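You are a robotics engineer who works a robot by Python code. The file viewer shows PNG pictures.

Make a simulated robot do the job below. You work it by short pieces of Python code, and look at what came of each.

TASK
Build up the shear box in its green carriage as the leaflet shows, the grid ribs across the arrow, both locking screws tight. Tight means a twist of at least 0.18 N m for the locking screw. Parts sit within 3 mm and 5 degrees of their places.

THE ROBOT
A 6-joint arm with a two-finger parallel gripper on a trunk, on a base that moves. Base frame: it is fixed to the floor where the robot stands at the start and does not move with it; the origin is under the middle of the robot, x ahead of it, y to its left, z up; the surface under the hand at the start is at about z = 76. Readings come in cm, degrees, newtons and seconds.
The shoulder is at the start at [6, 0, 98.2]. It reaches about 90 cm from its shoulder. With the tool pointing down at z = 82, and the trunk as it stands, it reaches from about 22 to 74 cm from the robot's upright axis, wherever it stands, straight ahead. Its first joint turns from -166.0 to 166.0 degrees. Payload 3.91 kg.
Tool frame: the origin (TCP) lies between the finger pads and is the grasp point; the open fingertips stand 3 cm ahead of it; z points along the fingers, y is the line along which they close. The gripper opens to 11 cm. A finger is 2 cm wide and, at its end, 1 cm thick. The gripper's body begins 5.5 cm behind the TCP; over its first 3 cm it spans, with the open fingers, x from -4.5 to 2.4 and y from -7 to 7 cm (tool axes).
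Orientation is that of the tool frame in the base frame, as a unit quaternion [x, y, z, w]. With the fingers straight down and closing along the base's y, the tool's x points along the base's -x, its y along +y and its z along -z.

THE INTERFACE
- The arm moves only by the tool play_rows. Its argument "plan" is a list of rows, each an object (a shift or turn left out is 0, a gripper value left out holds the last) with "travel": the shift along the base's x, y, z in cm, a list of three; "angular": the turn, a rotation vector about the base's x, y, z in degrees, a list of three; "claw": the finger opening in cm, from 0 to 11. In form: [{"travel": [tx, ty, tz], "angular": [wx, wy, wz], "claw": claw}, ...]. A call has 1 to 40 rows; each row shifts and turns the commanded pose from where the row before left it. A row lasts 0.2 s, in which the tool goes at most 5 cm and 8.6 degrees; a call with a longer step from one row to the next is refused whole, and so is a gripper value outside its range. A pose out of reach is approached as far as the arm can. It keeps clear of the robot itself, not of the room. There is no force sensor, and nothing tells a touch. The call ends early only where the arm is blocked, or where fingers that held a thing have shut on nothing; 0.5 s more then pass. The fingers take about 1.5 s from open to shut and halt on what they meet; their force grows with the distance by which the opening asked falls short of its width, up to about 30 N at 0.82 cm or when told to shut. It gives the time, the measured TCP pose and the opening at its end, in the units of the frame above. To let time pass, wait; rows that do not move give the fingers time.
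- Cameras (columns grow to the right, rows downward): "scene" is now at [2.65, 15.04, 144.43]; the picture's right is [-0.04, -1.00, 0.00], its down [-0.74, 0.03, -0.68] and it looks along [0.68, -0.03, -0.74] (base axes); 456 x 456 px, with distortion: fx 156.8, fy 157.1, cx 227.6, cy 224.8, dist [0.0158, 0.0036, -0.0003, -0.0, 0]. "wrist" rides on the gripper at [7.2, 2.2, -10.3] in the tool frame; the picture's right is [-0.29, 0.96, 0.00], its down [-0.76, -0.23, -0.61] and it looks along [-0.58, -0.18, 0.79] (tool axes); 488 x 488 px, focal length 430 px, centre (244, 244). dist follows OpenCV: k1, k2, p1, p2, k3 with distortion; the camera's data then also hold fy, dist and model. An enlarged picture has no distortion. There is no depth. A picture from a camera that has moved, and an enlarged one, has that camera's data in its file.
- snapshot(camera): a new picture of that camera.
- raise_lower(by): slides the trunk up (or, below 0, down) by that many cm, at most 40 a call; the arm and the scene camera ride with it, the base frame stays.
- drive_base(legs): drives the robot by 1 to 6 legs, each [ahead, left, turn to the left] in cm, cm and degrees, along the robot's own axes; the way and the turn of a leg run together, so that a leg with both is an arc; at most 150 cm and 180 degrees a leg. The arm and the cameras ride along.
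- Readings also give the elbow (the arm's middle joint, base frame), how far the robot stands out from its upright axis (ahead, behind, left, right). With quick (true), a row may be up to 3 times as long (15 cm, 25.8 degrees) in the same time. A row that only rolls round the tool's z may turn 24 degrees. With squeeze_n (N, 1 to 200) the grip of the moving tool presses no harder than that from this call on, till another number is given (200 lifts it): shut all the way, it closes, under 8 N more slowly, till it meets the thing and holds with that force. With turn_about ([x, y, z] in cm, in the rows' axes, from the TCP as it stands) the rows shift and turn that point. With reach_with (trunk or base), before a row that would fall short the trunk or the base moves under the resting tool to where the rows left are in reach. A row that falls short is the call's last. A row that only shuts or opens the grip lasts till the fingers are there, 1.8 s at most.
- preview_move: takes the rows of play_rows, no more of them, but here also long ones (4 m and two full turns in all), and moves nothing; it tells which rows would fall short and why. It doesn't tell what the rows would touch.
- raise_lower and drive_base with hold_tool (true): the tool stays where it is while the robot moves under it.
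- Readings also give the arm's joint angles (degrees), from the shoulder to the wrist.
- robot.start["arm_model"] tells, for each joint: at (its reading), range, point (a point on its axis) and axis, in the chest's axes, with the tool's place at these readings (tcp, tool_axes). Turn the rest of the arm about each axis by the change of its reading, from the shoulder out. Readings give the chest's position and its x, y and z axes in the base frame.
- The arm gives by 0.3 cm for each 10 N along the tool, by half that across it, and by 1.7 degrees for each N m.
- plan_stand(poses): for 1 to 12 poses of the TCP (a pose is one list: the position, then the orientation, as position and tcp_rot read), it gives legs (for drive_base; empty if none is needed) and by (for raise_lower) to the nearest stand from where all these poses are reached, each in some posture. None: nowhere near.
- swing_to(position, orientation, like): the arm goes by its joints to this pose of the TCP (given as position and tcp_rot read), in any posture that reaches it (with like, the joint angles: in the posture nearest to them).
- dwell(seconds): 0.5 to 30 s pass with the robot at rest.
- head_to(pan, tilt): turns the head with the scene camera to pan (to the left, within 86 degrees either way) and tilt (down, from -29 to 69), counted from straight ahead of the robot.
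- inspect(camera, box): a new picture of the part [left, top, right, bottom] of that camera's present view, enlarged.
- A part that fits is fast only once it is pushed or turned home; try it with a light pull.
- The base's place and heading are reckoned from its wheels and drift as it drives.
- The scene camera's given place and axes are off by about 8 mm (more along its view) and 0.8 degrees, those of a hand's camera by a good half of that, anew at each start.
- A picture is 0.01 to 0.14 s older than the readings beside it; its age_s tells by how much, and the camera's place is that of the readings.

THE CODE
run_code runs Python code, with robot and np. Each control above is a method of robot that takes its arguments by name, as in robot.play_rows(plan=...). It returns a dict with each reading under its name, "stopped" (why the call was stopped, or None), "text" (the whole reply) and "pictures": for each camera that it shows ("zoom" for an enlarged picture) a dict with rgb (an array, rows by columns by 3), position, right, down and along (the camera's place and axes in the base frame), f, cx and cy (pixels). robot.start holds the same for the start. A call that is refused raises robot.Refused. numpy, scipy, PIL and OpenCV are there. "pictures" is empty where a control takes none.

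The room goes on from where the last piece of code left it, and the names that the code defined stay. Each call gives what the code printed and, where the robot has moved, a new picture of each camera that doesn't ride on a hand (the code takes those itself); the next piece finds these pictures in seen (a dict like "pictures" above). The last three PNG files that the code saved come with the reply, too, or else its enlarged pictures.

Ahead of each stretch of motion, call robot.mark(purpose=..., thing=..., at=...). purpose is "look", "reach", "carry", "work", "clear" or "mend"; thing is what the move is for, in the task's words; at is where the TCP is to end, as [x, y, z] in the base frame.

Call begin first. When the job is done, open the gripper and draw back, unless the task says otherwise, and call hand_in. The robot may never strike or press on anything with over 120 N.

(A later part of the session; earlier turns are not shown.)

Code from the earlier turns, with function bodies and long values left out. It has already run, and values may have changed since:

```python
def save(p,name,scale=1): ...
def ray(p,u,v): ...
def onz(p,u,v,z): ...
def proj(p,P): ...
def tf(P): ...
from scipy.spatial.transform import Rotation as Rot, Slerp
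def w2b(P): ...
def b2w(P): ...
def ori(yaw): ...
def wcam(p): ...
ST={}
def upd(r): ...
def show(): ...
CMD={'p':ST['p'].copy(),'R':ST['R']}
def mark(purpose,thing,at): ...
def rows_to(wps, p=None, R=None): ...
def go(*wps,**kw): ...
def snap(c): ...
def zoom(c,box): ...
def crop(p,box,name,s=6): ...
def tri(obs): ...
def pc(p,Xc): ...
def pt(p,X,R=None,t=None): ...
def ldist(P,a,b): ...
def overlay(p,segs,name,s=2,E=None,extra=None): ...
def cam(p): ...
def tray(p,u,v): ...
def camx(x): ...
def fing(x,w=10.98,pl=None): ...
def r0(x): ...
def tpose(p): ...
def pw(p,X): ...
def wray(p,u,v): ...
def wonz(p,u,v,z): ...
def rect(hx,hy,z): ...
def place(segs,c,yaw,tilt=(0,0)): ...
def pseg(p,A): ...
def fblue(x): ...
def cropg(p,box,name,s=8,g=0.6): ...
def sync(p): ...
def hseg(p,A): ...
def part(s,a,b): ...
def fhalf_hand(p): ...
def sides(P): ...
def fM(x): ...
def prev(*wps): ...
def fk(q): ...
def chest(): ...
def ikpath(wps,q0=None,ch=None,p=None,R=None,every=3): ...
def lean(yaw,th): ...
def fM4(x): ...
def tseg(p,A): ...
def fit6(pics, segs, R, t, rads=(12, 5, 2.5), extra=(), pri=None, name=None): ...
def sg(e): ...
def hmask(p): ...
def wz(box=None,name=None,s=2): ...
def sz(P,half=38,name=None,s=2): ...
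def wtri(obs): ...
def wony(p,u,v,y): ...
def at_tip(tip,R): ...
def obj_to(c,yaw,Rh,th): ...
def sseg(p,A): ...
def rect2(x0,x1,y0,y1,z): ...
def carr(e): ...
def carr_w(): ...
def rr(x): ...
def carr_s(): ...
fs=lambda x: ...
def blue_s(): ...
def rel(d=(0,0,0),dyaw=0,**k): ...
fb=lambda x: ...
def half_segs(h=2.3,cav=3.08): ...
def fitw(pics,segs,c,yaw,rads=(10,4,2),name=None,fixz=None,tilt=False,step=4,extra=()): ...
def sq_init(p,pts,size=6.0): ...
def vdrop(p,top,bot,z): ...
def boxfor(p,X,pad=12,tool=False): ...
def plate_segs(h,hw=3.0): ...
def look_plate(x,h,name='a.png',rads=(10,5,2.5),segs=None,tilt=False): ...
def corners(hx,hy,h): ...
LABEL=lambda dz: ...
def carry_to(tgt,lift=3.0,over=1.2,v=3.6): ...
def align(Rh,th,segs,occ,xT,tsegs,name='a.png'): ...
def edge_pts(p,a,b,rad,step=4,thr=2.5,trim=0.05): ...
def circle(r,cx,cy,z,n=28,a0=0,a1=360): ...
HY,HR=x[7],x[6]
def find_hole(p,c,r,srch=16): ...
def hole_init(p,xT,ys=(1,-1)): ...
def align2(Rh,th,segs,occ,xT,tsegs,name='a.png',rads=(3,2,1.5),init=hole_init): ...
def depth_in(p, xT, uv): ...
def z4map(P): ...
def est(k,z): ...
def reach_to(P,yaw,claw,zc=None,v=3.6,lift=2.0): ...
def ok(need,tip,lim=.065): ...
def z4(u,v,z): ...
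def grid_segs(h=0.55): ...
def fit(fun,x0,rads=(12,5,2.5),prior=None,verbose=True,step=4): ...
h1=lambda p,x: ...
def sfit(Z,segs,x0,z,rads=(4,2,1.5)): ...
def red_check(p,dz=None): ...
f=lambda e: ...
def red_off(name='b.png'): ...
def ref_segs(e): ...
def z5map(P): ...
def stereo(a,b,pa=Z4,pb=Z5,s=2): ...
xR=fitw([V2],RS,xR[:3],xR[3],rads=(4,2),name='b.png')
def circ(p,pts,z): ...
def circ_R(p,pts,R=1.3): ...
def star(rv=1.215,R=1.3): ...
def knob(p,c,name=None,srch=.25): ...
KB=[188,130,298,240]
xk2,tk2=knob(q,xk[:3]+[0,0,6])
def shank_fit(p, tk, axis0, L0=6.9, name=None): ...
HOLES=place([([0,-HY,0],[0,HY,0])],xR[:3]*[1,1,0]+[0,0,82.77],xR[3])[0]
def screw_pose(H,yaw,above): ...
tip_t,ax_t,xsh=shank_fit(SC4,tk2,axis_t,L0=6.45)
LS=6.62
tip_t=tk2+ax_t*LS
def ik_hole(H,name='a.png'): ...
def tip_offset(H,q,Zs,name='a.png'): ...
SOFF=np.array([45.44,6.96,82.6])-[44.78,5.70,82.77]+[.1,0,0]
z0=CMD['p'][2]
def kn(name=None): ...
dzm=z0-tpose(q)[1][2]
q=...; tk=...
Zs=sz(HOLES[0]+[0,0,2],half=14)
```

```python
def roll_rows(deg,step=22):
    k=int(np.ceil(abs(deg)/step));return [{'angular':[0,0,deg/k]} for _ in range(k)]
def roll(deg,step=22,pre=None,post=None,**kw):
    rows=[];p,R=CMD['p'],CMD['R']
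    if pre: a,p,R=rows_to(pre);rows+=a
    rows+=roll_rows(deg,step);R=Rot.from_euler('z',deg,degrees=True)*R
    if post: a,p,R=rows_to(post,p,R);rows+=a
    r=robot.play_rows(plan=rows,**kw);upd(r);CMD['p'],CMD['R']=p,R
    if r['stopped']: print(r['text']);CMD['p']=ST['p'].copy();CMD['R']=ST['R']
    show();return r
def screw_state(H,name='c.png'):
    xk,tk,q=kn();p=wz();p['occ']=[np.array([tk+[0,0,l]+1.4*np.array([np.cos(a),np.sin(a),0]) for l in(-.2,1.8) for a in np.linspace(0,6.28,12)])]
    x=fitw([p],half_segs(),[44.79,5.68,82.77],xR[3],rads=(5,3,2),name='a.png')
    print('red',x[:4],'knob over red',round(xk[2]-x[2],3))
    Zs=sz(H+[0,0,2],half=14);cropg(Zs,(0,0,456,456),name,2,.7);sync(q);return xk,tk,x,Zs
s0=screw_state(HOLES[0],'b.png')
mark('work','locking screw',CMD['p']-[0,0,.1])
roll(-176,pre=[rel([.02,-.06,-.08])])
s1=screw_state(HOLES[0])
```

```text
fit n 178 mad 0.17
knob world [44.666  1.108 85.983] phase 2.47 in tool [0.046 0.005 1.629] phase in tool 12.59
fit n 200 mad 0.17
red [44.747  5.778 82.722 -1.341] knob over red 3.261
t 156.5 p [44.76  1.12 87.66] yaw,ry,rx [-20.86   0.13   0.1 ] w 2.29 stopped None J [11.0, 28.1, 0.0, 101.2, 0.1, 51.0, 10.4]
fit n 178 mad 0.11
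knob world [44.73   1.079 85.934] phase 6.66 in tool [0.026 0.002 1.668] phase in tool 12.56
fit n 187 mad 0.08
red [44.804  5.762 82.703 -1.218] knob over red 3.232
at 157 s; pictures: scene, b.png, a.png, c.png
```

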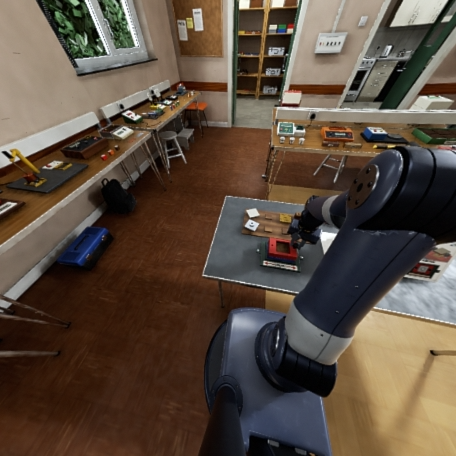

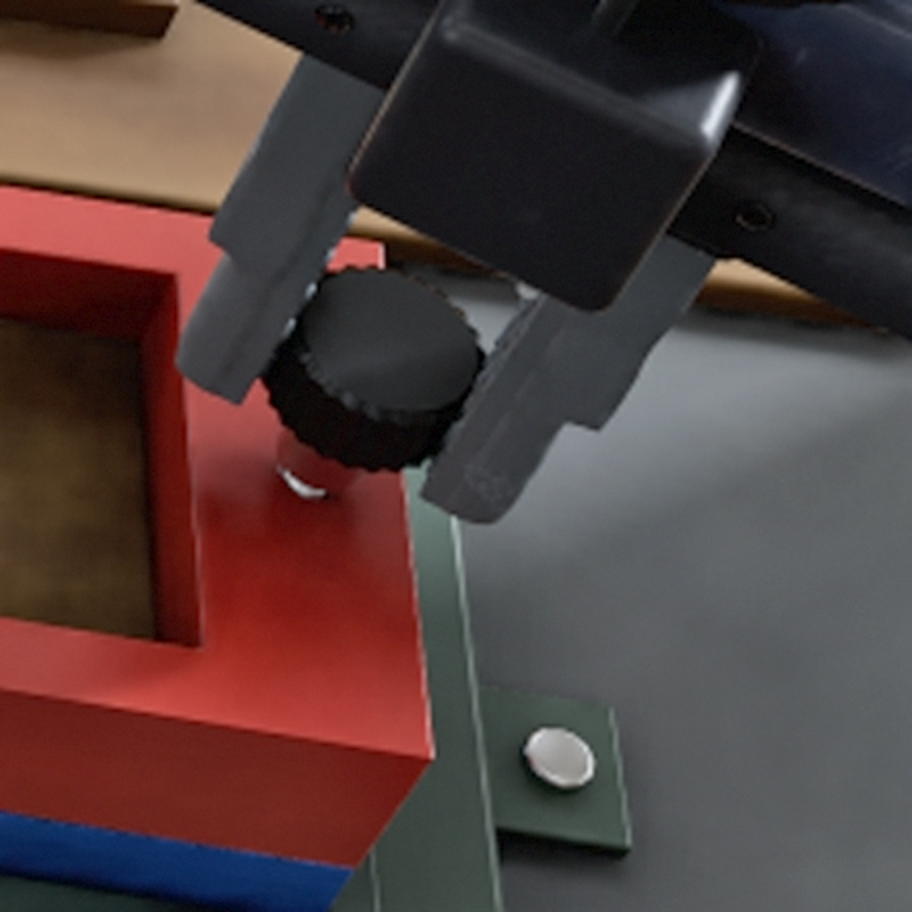

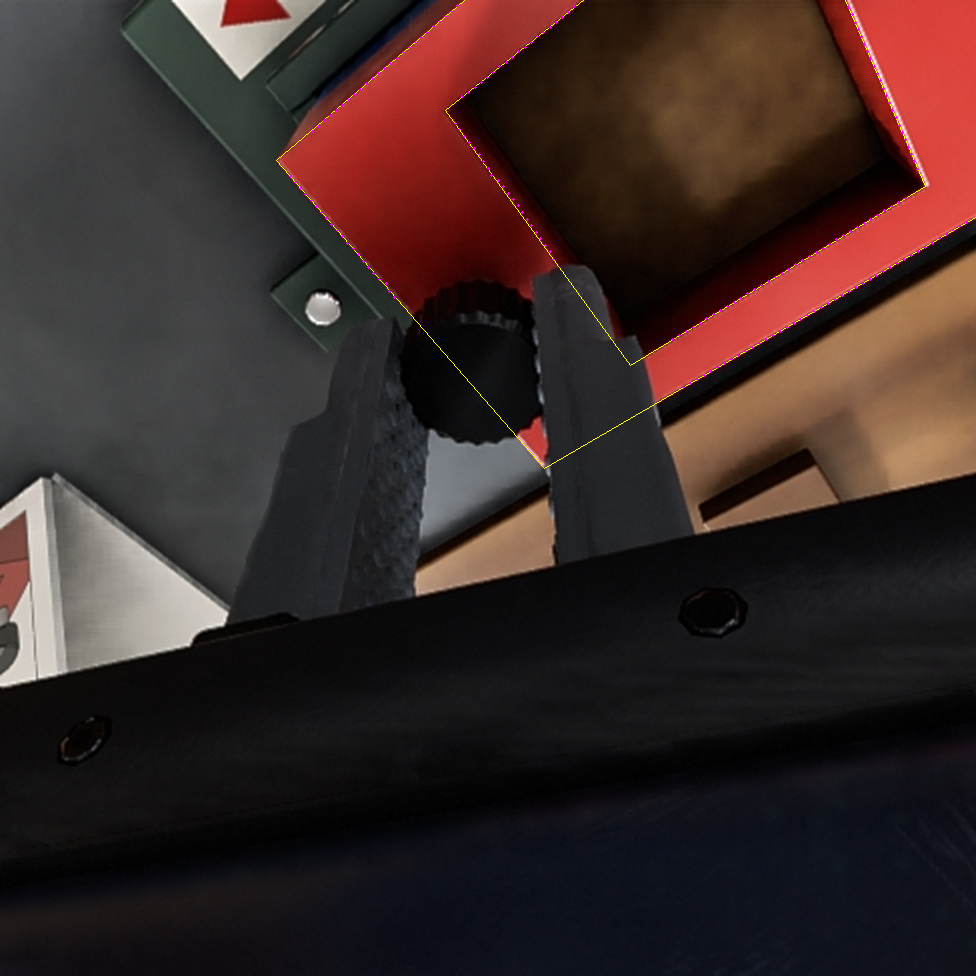

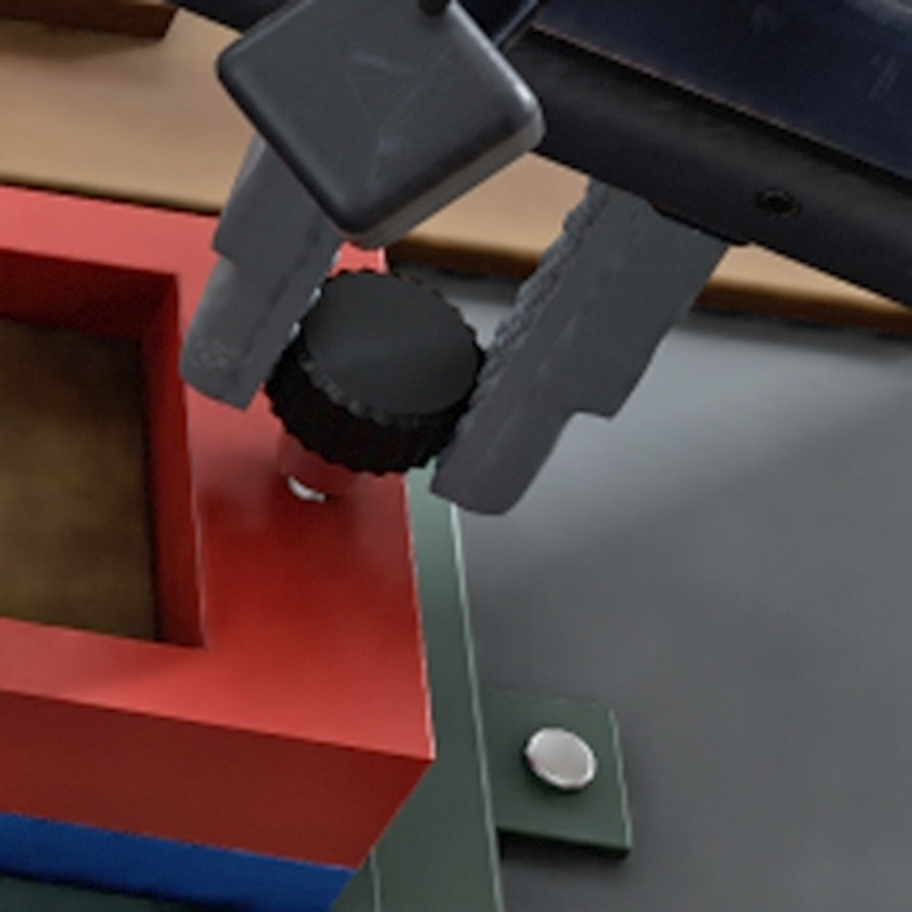

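```python
roll(-154,pre=[rel([0,0,-.05])])
s2=screw_state(HOLES[0])
```

```text
t 158.5 p [44.62  1.18 87.62] yaw,ry,rx [-175.04   -0.18    0.19] w 2.29 stopped None J [11.0, 27.9, 0.0, 101.6, 0.3, 50.4, 164.4]
fit n 174 mad 0.12
knob world [44.582  1.07  85.941] phase 2.6 in tool [ 0.027 -0.001  1.668] phase in tool 12.59
fit n 226 mad 0.19
red [44.697  5.688 82.824 -1.259] knob over red 3.117
at 159 s; pictures: scene, a.png, c.png
```

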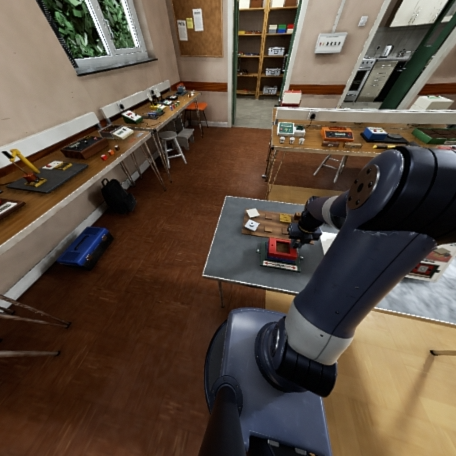

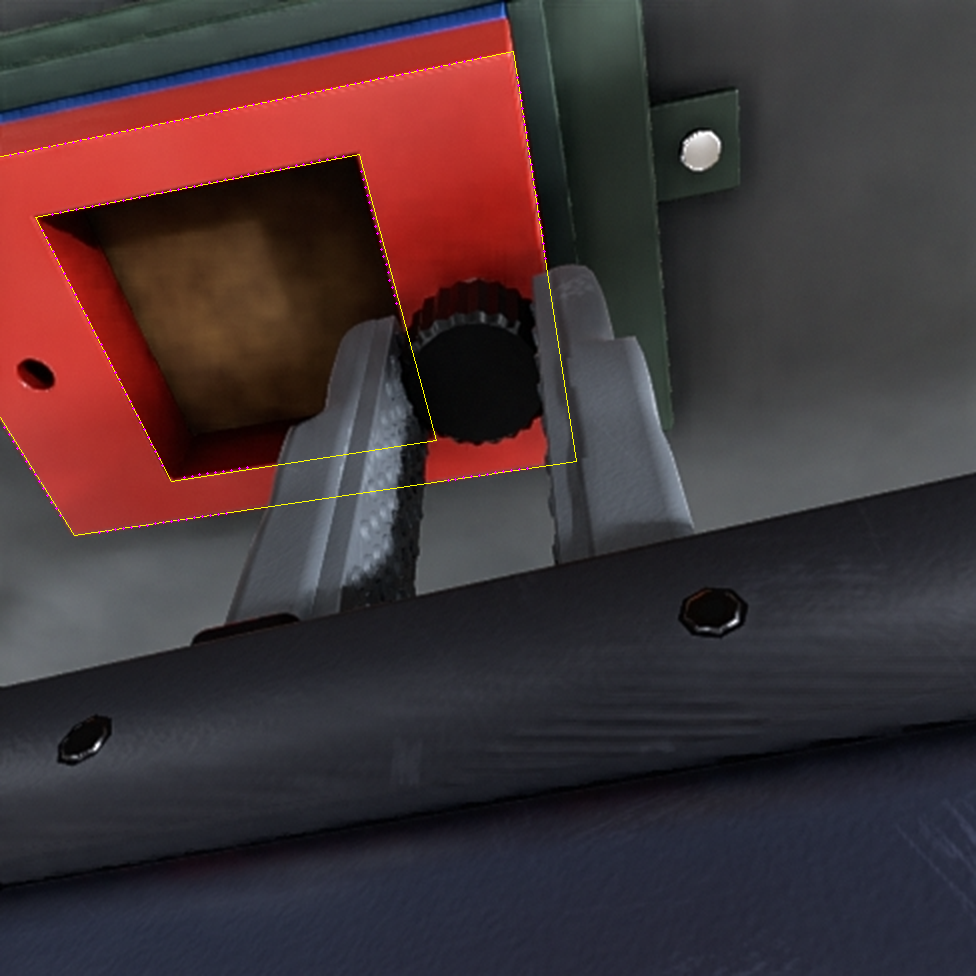

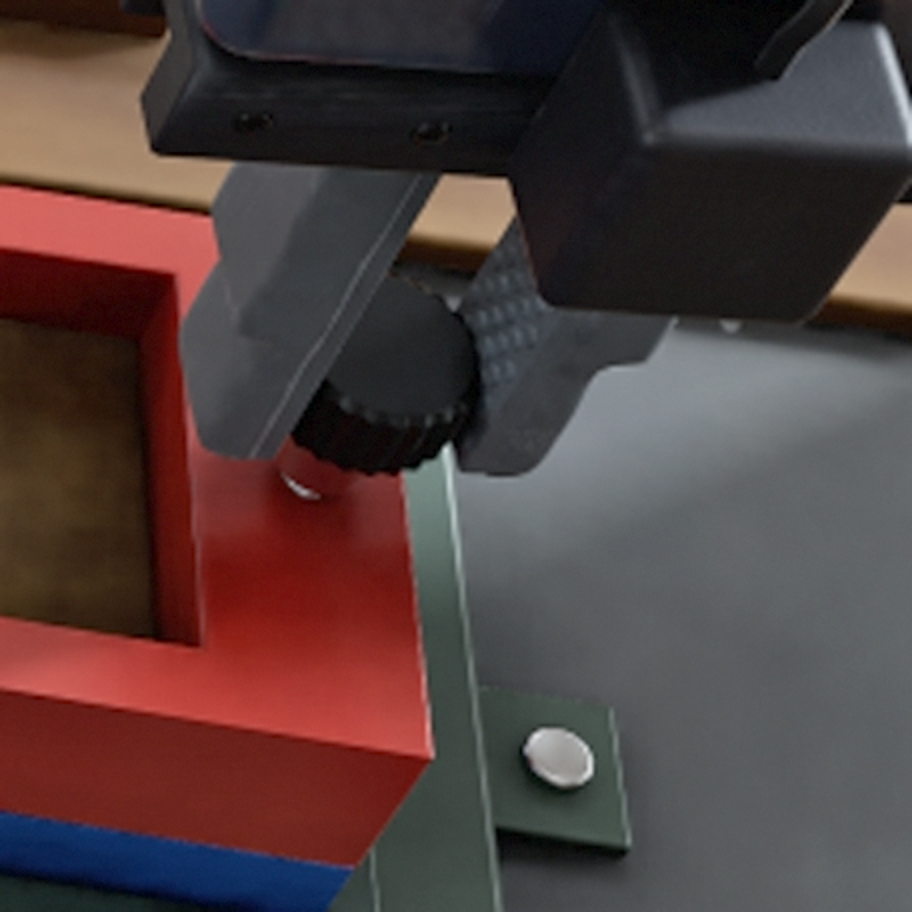

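```python
p0=CMD['p'].copy()
mark('reach','locking screw',[69.53,-9.05,85.3])
go(dict(claw=3.8),dict(p=p0+[0,0,2.2],R=ori(-168),v=1.2),dict(p=p0+[3,-1.2,3],R=ori(-150),w=8.5),dict(p=[67.6,-8.3,89.2],R=ori(-9),w=8.5),dict(p=[69.53,-9.05,87.6],R=ori(0),v=1.3))
q=wz([190,100,300,210]);xk,tk=knob(q,[69.53,-9.05,83.62],'a.png',srch=.35)
```

```text
t 164.5 p [69.81 -9.12 87.51] yaw,ry,rx [-0.3   0.29  0.15] w 3.82 stopped None J [15.8, 66.9, 0.0, 30.3, 0.0, 83.0, -14.9]
fit n 318 mad 0.15
knob world [69.511 -9.029 83.544] phase 14.14 in tool [0.314 0.119 3.939] phase in tool 14.43
at 164 s; pictures: scene, a.png
```

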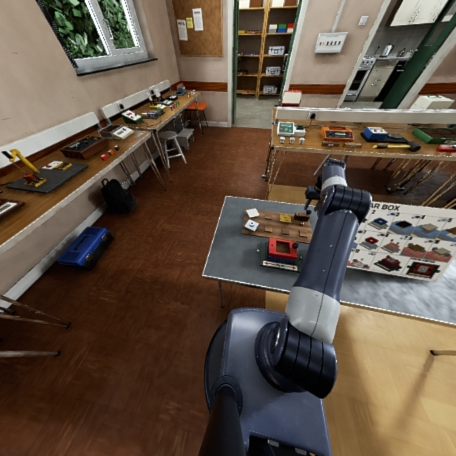

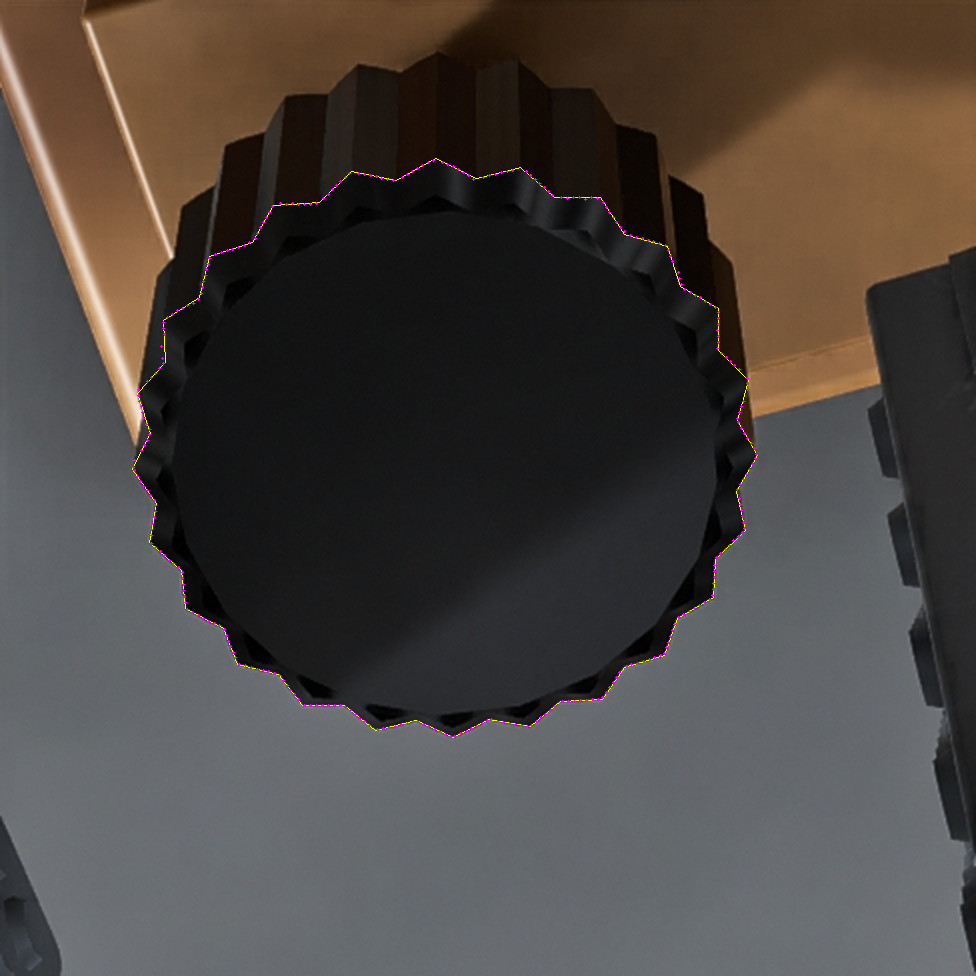

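```python
sync(q)
go(dict(p=xk[:3]+[.03,0,2.8],yaw=0,v=.7),dict(p=xk[:3]+[.03,0,1.65],v=.4,claw=3.2))
q=wz(KB);xk,tk=knob(q,xk[:3],'a.png')
```

```text
t 165.8 p [69.57 -9.03 85.19] yaw,ry,rx [ 0.31 -0.36 -0.36] w 3.18 stopped None J [15.7, 66.9, 0.0, 34.3, -0.2, 78.3, -15.2]
fit n 301 mad 0.19
knob world [69.548 -9.053 83.6  ] phase 14.29 in tool [0.008 0.022 1.577] phase in tool 14.02
at 166 s; pictures: scene, a.png
```

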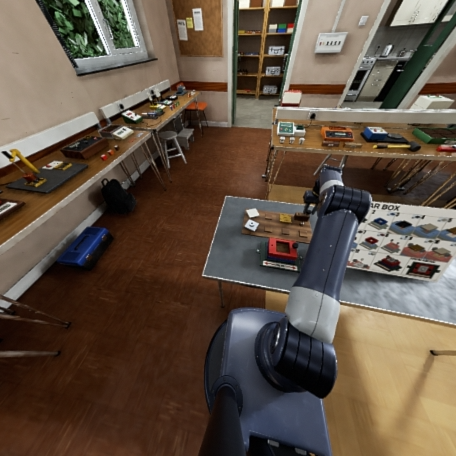

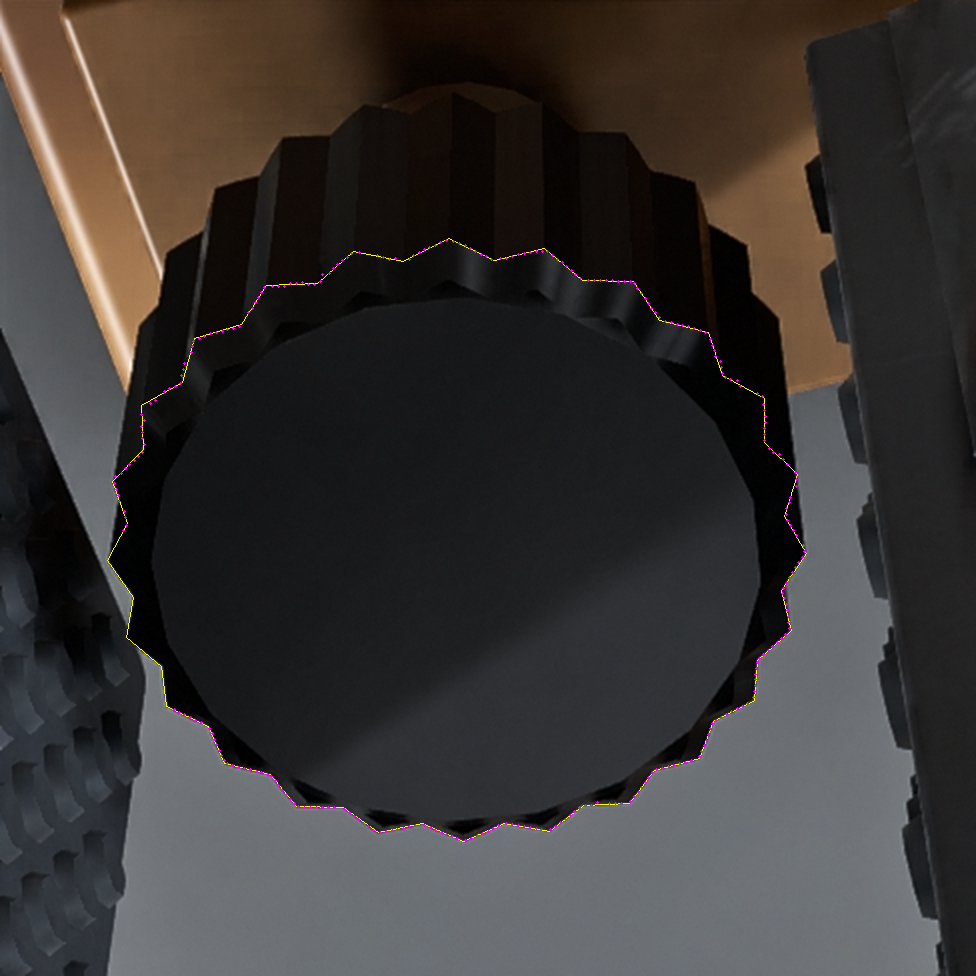

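```python
go(dict(claw=0));kn.t=tk
xk,tk2,q=kn();sync(q);axis_t=tpose(q)[0].inv().apply([0,0,-1])
HOLES=place([([0,-HY,0],[0,HY,0])],[44.76,5.70,82.77],-1.27)[0]
mark('carry','locking screw',HOLES[1]+[0,0,4.9])
go(rel([0,0,.8],v=.4),rel([0,0,5],v=1.1))
xk,tk2,q=kn();SC4=wz([165,55,325,215])
tip_t,ax_t,xsh=shank_fit(SC4,tk2,axis_t,L0=6.5);tip_t=tk2+ax_t*LS
tg=screw_pose(HOLES[1],168,.45);sync(q)
go(dict(p=CMD['p']+[-.6,.9,1.3],R=ori(7)),dict(p=tg['p']+[1.3,-1,1.2],R=ori(160),w=8.5),dict(tg,v=.7))
p,q=ik_hole(HOLES[1]);Zs=sz(HOLES[1]+[0,0,2],half=14);cropg(Zs,(0,0,456,456),'b.png',2,.7)
need,ex=tip_offset(HOLES[1],q,Zs)
```

```text
t 166.6 p [69.57 -9.04 85.23] yaw,ry,rx [ 0.31 -0.25 -0.4 ] w 2.25 stopped None J [15.7, 66.9, 0.0, 34.2, -0.2, 78.4, -15.2]
fit n 169 mad 0.29
knob world [69.543 -9.085 83.611] phase 14.29 in tool [0.005 0.003 1.608] phase in tool 14.01
t 168.3 p [69.61 -9.1  90.27] yaw,ry,rx [ 0.31 -0.36 -0.36] w 2.25 stopped None J [15.6, 64.2, 0.0, 30.6, -0.2, 84.7, -15.2]
fit n 169 mad 0.29
knob world [69.574 -9.088 88.656] phase 14.2 in tool [0.007 0.004 1.604] phase in tool 14.0
fit n 39 mad 0.08
shank [-0.009  6.457  0.308] tip [ 0.055 -0.011  8.06 ] axis [ 0.007 -0.002  1.   ]
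t 173.1 p [44.72 10.33 91.51] yaw,ry,rx [167.65   0.51  -0.34] w 2.25 stopped None J [-3.2, 23.3, 0.0, 99.7, -0.3, 57.4, -163.7]
fit n 38 mad 0.27
fit n 30 mad 0.19
fit n 38 mad 0.12
wrist need [ 0.116  0.144 -0.455] r 0.365 | head camera wants extra 0.014 along [-0.293 -0.956  0.   ] | wrist view dir [ 0.858 -0.513  0.   ] axis [-0.001 -0.005 -1.   ]
at 173 s; pictures: scene, b.png, a.png, c.png
```

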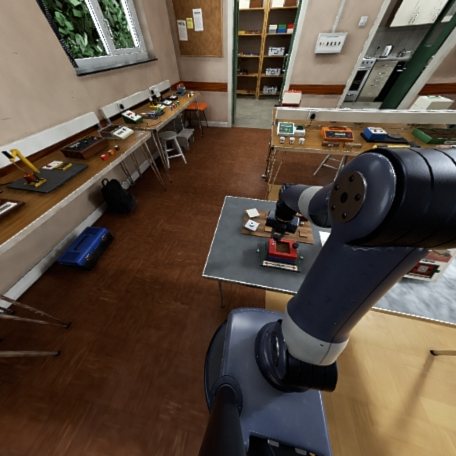

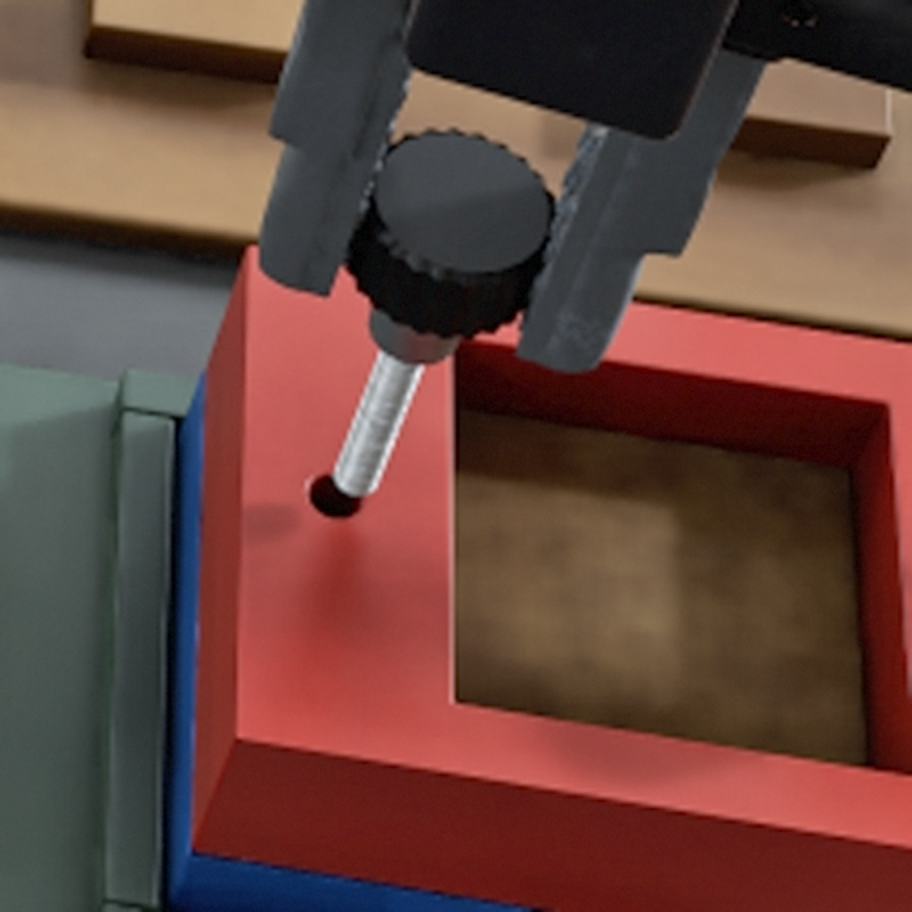

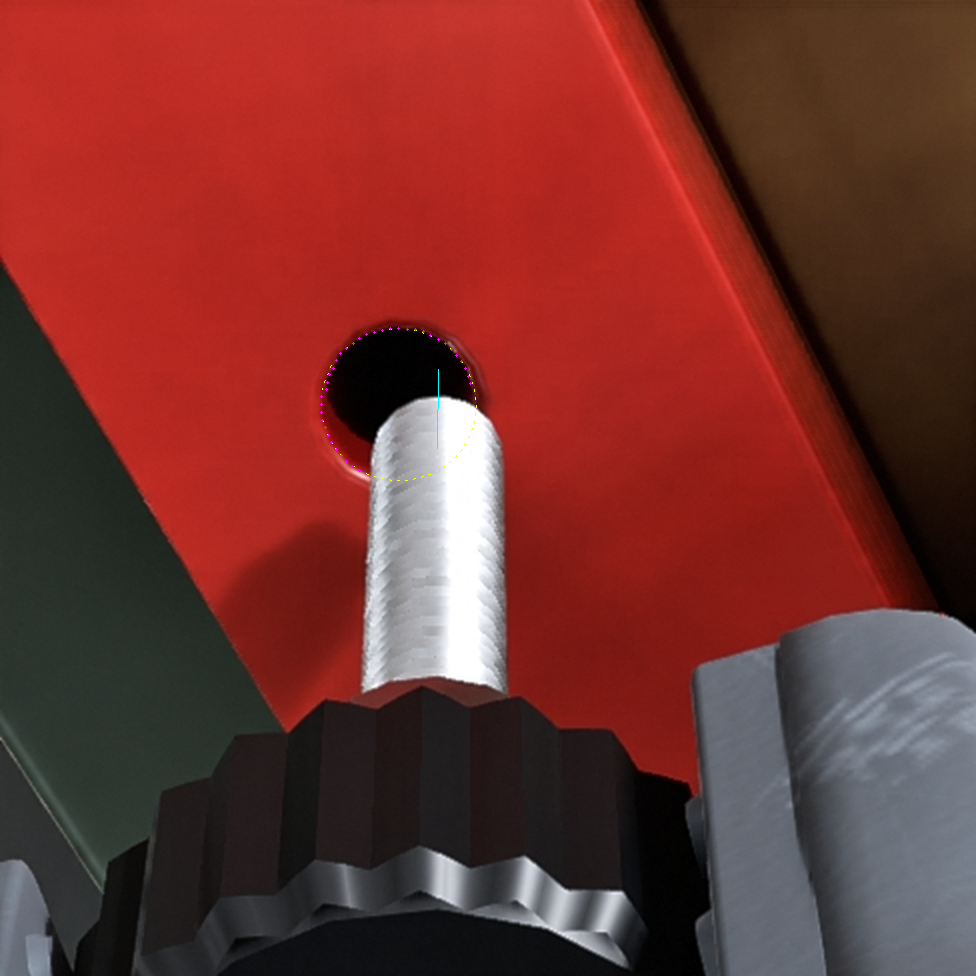

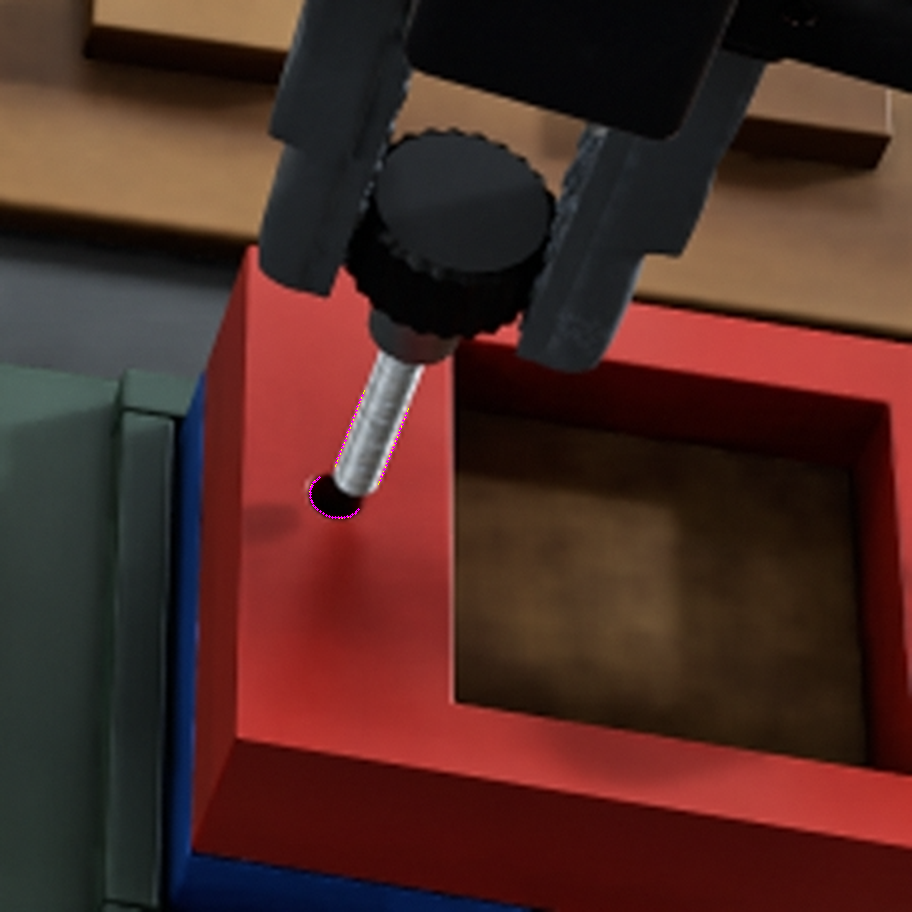

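```python
sync(q)
go(rel([.11,.125,-.28],v=.2))
p,q=ik_hole(HOLES[1]);Zs=sz(HOLES[1]+[0,0,2],half=14)
need,ex=tip_offset(HOLES[1],q,Zs);sync(q);z0=CMD['p'][2];gap=-need[2]
if np.linalg.norm((need+ex)[:2])<.085:
    d=(need+ex)*.7
    go(rel([d[0],d[1],-.1]),rel([d[0],d[1],-gap-.55],v=.22))
    xk,tk,q=kn();dzm=z0-tpose(q)[1][2];print(dzm)
    if dzm>gap+.35 and abs(tk[2]-tk2[2])<.08:
        go(rel([0,0,-2.3],v=.5),rel([0,0,-2.85],v=.2))
        s0=screw_state(HOLES[1])
```

```text
t 174.0 p [44.94 10.6  91.2 ] yaw,ry,rx [167.54   0.52  -0.34] w 2.25 stopped None J [-3.3, 23.7, 0.0, 99.8, -0.3, 57.0, -163.5]
fit n 35 mad 0.28
fit n 30 mad 0.22
fit n 38 mad 0.13
wrist need [ 0.078  0.049 -0.158] r 0.365 | head camera wants extra 0.003 along [-0.293 -0.956  0.   ] | wrist view dir [ 0.865 -0.502  0.   ] axis [-0.001 -0.005 -1.   ]
at 174 s; pictures: scene, a.png, c.png
```

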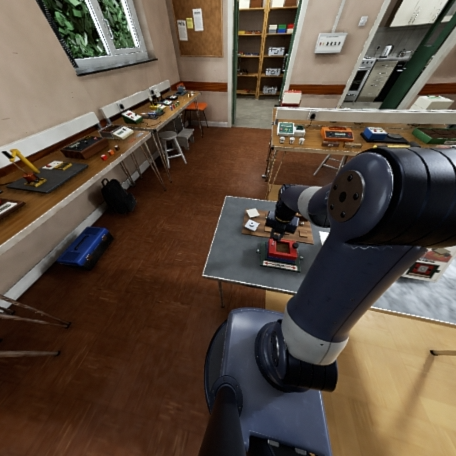

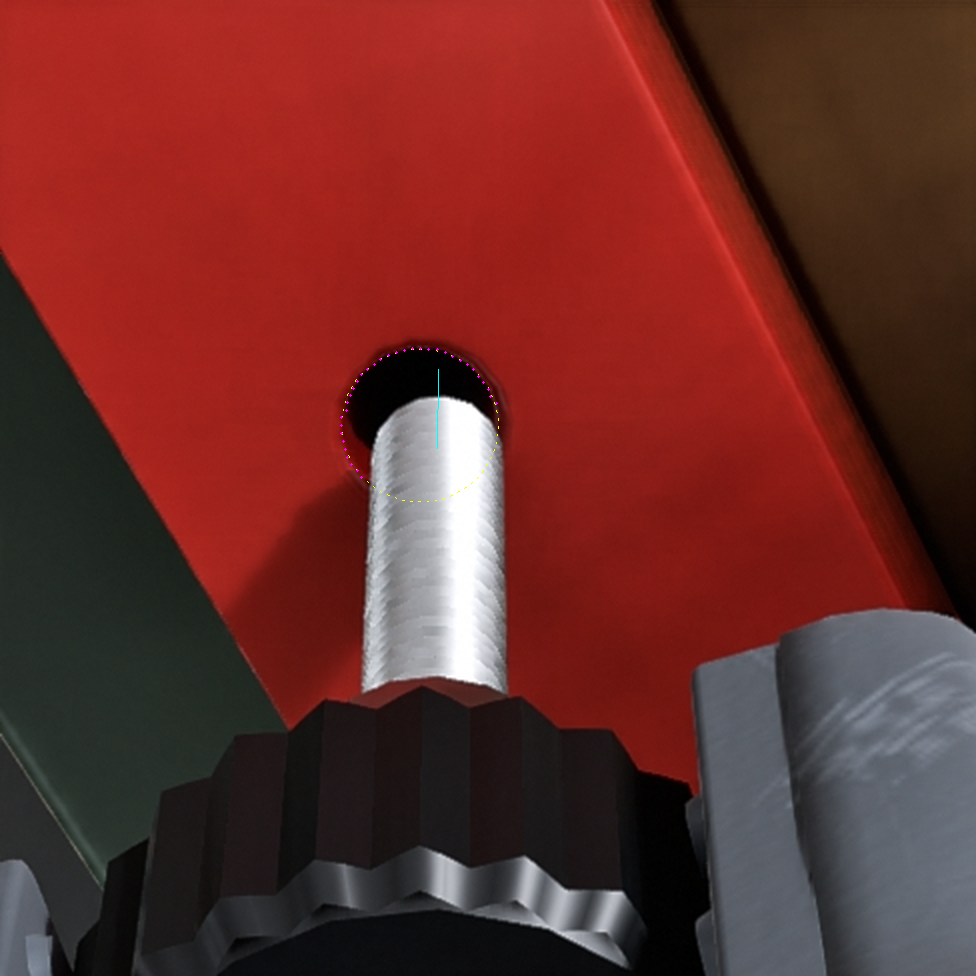

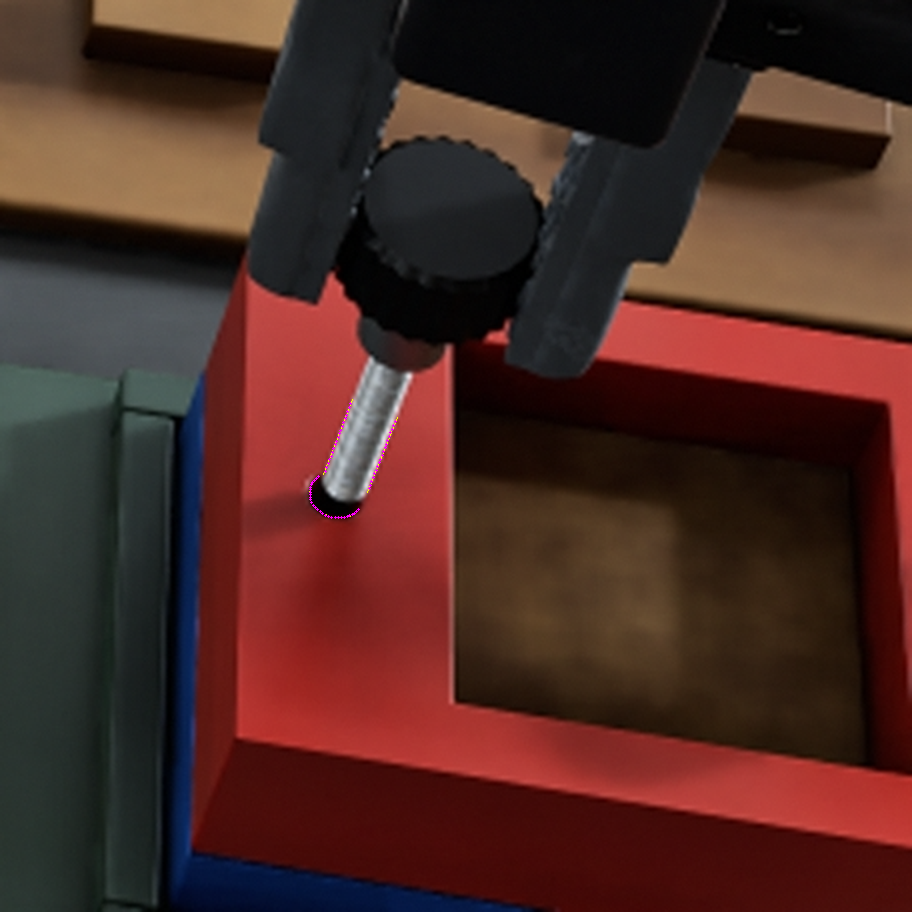

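```python
go(rel([.07,.05,-.04]),rel([.07,.05,-gap-.55],v=.2))
xk,tk,q=kn();dzm=z0-tpose(q)[1][2];print(dzm)
if dzm>gap+.35 and abs(tk[2]-tk2[2])<.08:
    go(rel([0,-.01,-2.3],v=.5),rel([0,-.015,-2.85],v=.2))
    s0=screw_state(HOLES[1])
```

```text
t 175.4 p [44.99 10.61 90.42] yaw,ry,rx [167.54   0.52  -0.34] w 2.25 stopped None J [-3.4, 24.6, 0.0, 100.0, -0.3, 55.9, -163.4]
fit n 162 mad 0.14
knob world [44.934 10.543 88.808] phase 1.57 in tool [0.011 0.004 1.604] phase in tool 13.95
0.7397512451399137
t 177.3 p [44.87 10.64 87.64] yaw,ry,rx [167.54   0.45  -0.09] w 2.29 stopped None J [-3.5, 27.7, 0.0, 101.7, -0.2, 51.0, -163.4]
fit n 166 mad 0.15
knob world [44.859 10.51  86.03 ] phase 3.54 in tool [0.006 0.009 1.605] phase in tool 0.97
fit n 192 mad 0.39
red [44.722  5.824 82.733 -1.168] knob over red 3.297
at 177 s; pictures: scene, a.png, c.png
```

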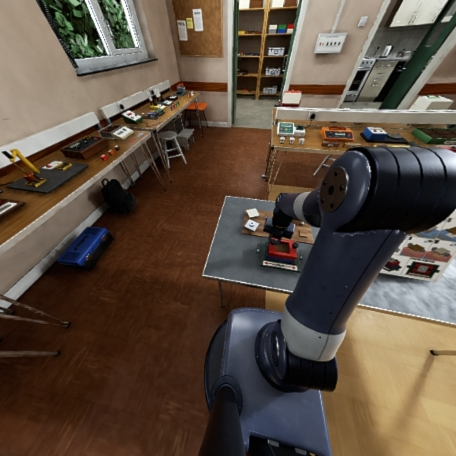

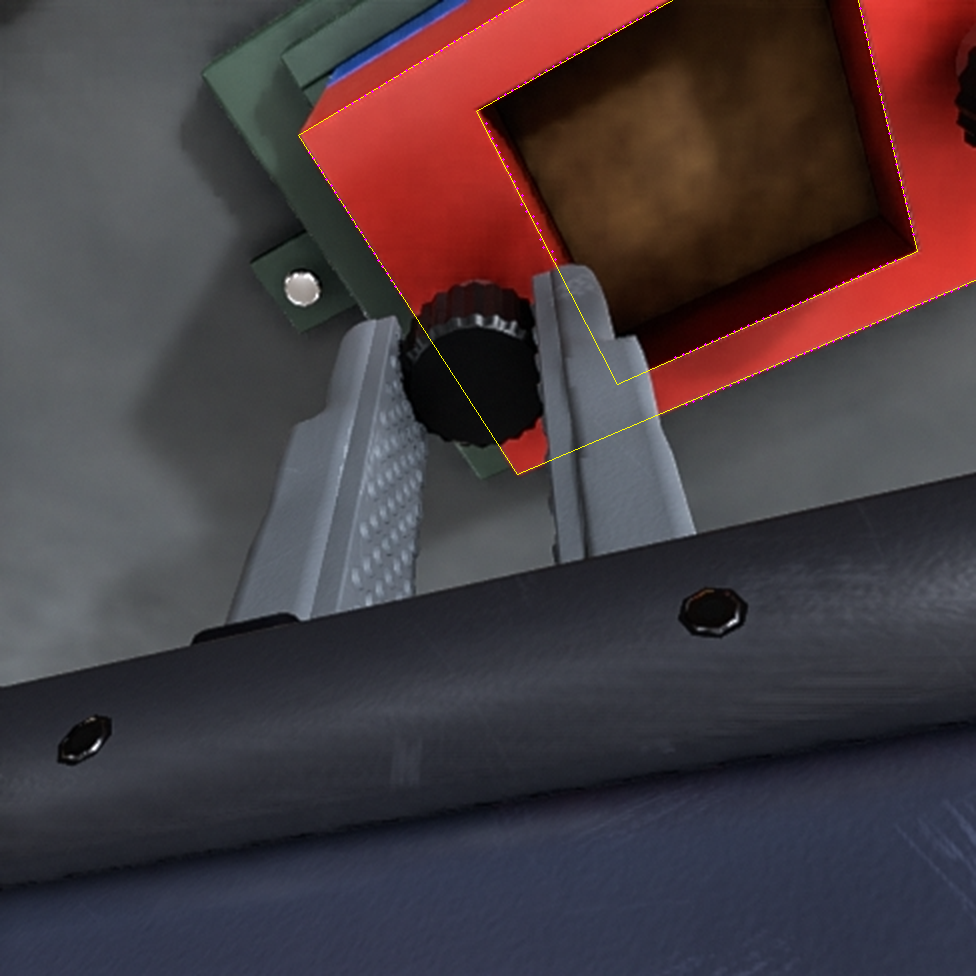

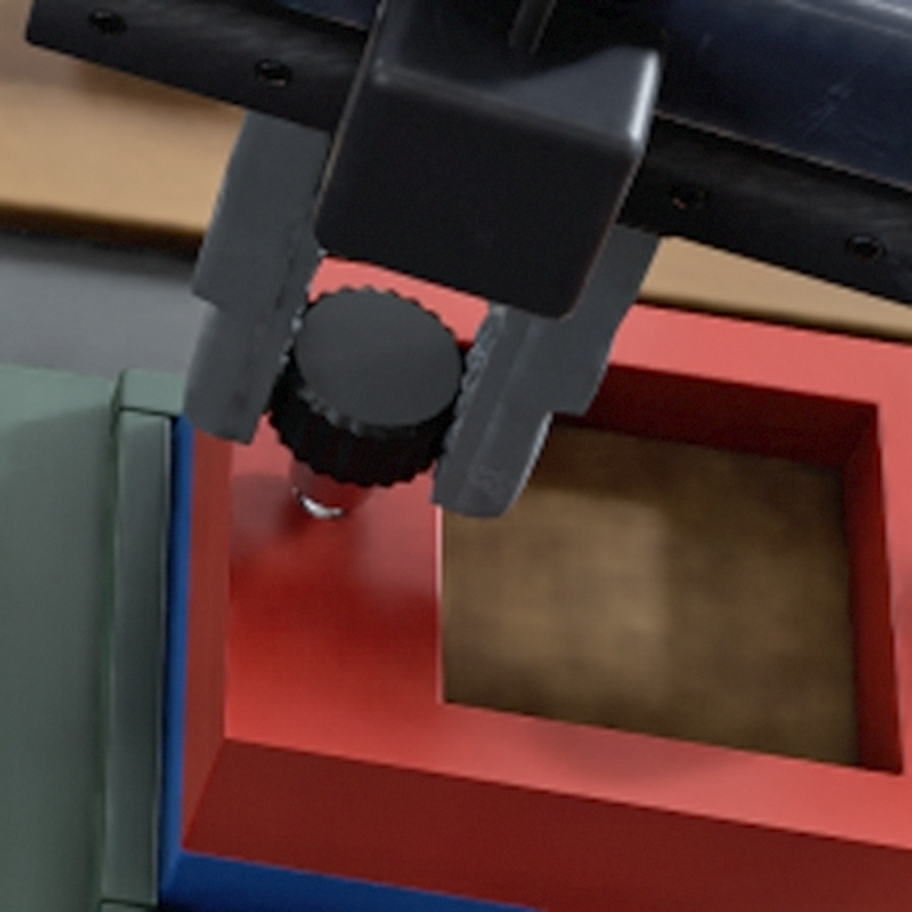

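```python
mark('work','locking screw',CMD['p']-[0,0,.3])
roll(-330,pre=[rel([0,-.07,-.13])])
s1=screw_state(HOLES[1])
```

```text
t 180.9 p [44.98 10.59 87.45] yaw,ry,rx [-161.79    0.2    -0.1 ] w 2.3 stopped None J [-3.4, 27.6, 0.0, 102.1, -0.2, 50.5, 166.0]
fit n 167 mad 0.13
knob world [44.864 10.525 85.864] phase 4.2 in tool [-0.006  0.002  1.628] phase in tool 1.02
fit n 235 mad 0.17
red [44.742  5.854 82.675 -1.251] knob over red 3.189
at 181 s; pictures: scene, a.png, c.png
```

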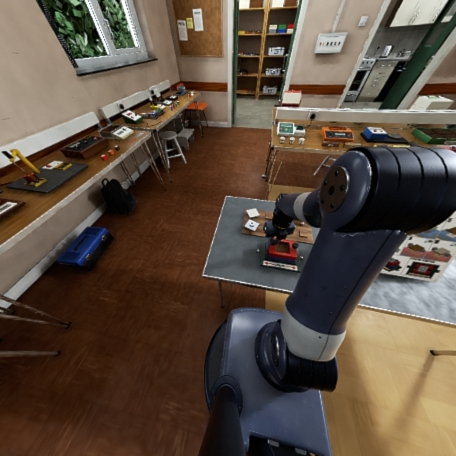

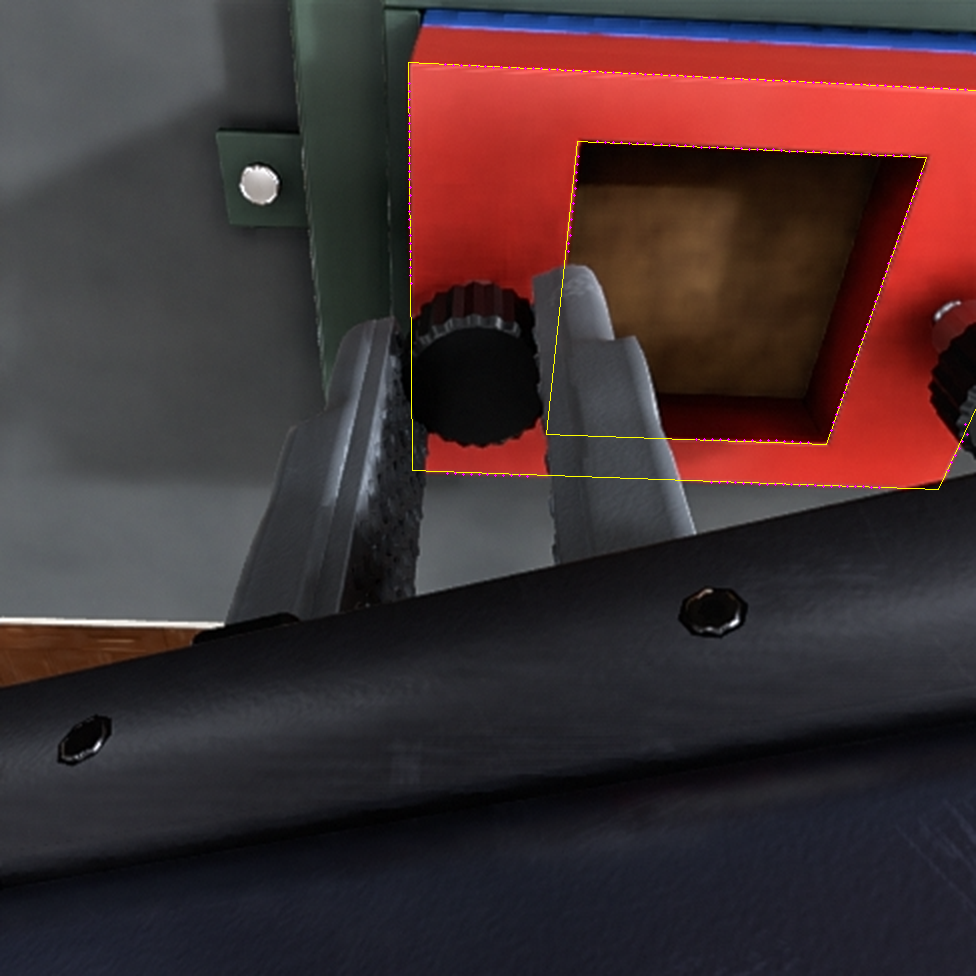

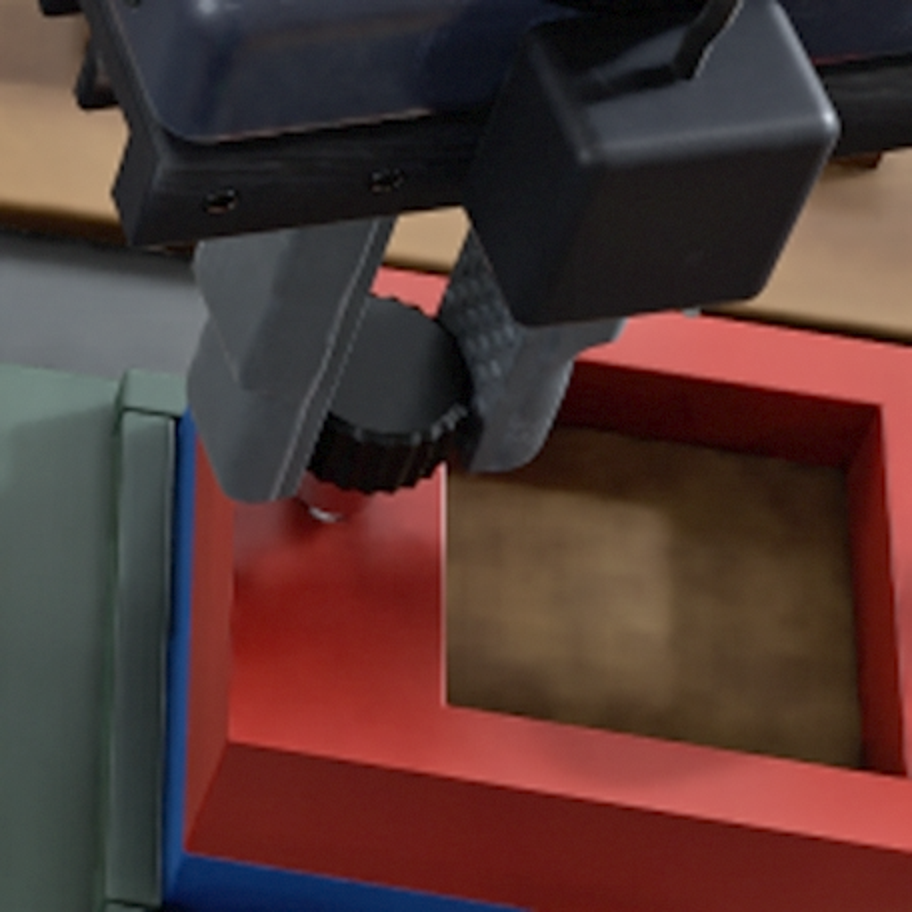

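```python
def rewind(deg=330):
    roll(deg,pre=[dict(claw=3.5)])
    xk,tk,q=kn();sync(q);R_,t_=tpose(q);d=R_.apply([tk[0],tk[1],0]);return xk,tk,d
def stroke(d,H,deg=330,dz=-.1):
    go(rel([d[0]*.7,d[1]*.7,0],claw=0) if np.linalg.norm(d)>.05 else dict(claw=0))
    xk,tk,q=kn()
    roll(-deg,pre=[rel([0,0,dz])])
    return screw_state(H)
xk,tk,d=rewind();print(d)
s2=stroke(d,HOLES[1])
```

```text
t 184.8 p [45.04 10.52 87.5 ] yaw,ry,rx [168.16   0.45  -0.09] w 3.5 stopped None J [-3.3, 28.0, 0.0, 101.7, -0.1, 50.7, -164.2]
fit n 315 mad 0.18
knob world [44.832 10.61  85.973] phase 4.18 in tool [-0.159 -0.024  1.545] phase in tool 1.0
[-0.151  0.057  0.001]
t 185.5 p [45.01 10.55 87.54] yaw,ry,rx [168.16   0.42  -0.21] w 2.3 stopped None J [-3.4, 27.8, 0.0, 101.8, -0.2, 50.8, -164.0]
fit n 160 mad 0.15
knob world [44.903 10.617 85.865] phase 4.12 in tool [-0.091  0.004  1.615] phase in tool 1.04
t 189.1 p [44.85 10.63 87.37] yaw,ry,rx [-162.02    0.26   -0.26] w 2.3 stopped None J [-3.6, 27.8, 0.0, 102.0, -0.4, 50.4, 166.5]
fit n 169 mad 0.13
knob world [44.779 10.52  85.753] phase 4.01 in tool [-0.092  0.003  1.619] phase in tool 1.06
fit n 232 mad 0.17
red [44.673  5.849 82.652 -1.088] knob over red 3.101
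at 189 s; pictures: scene, a.png, c.png
```

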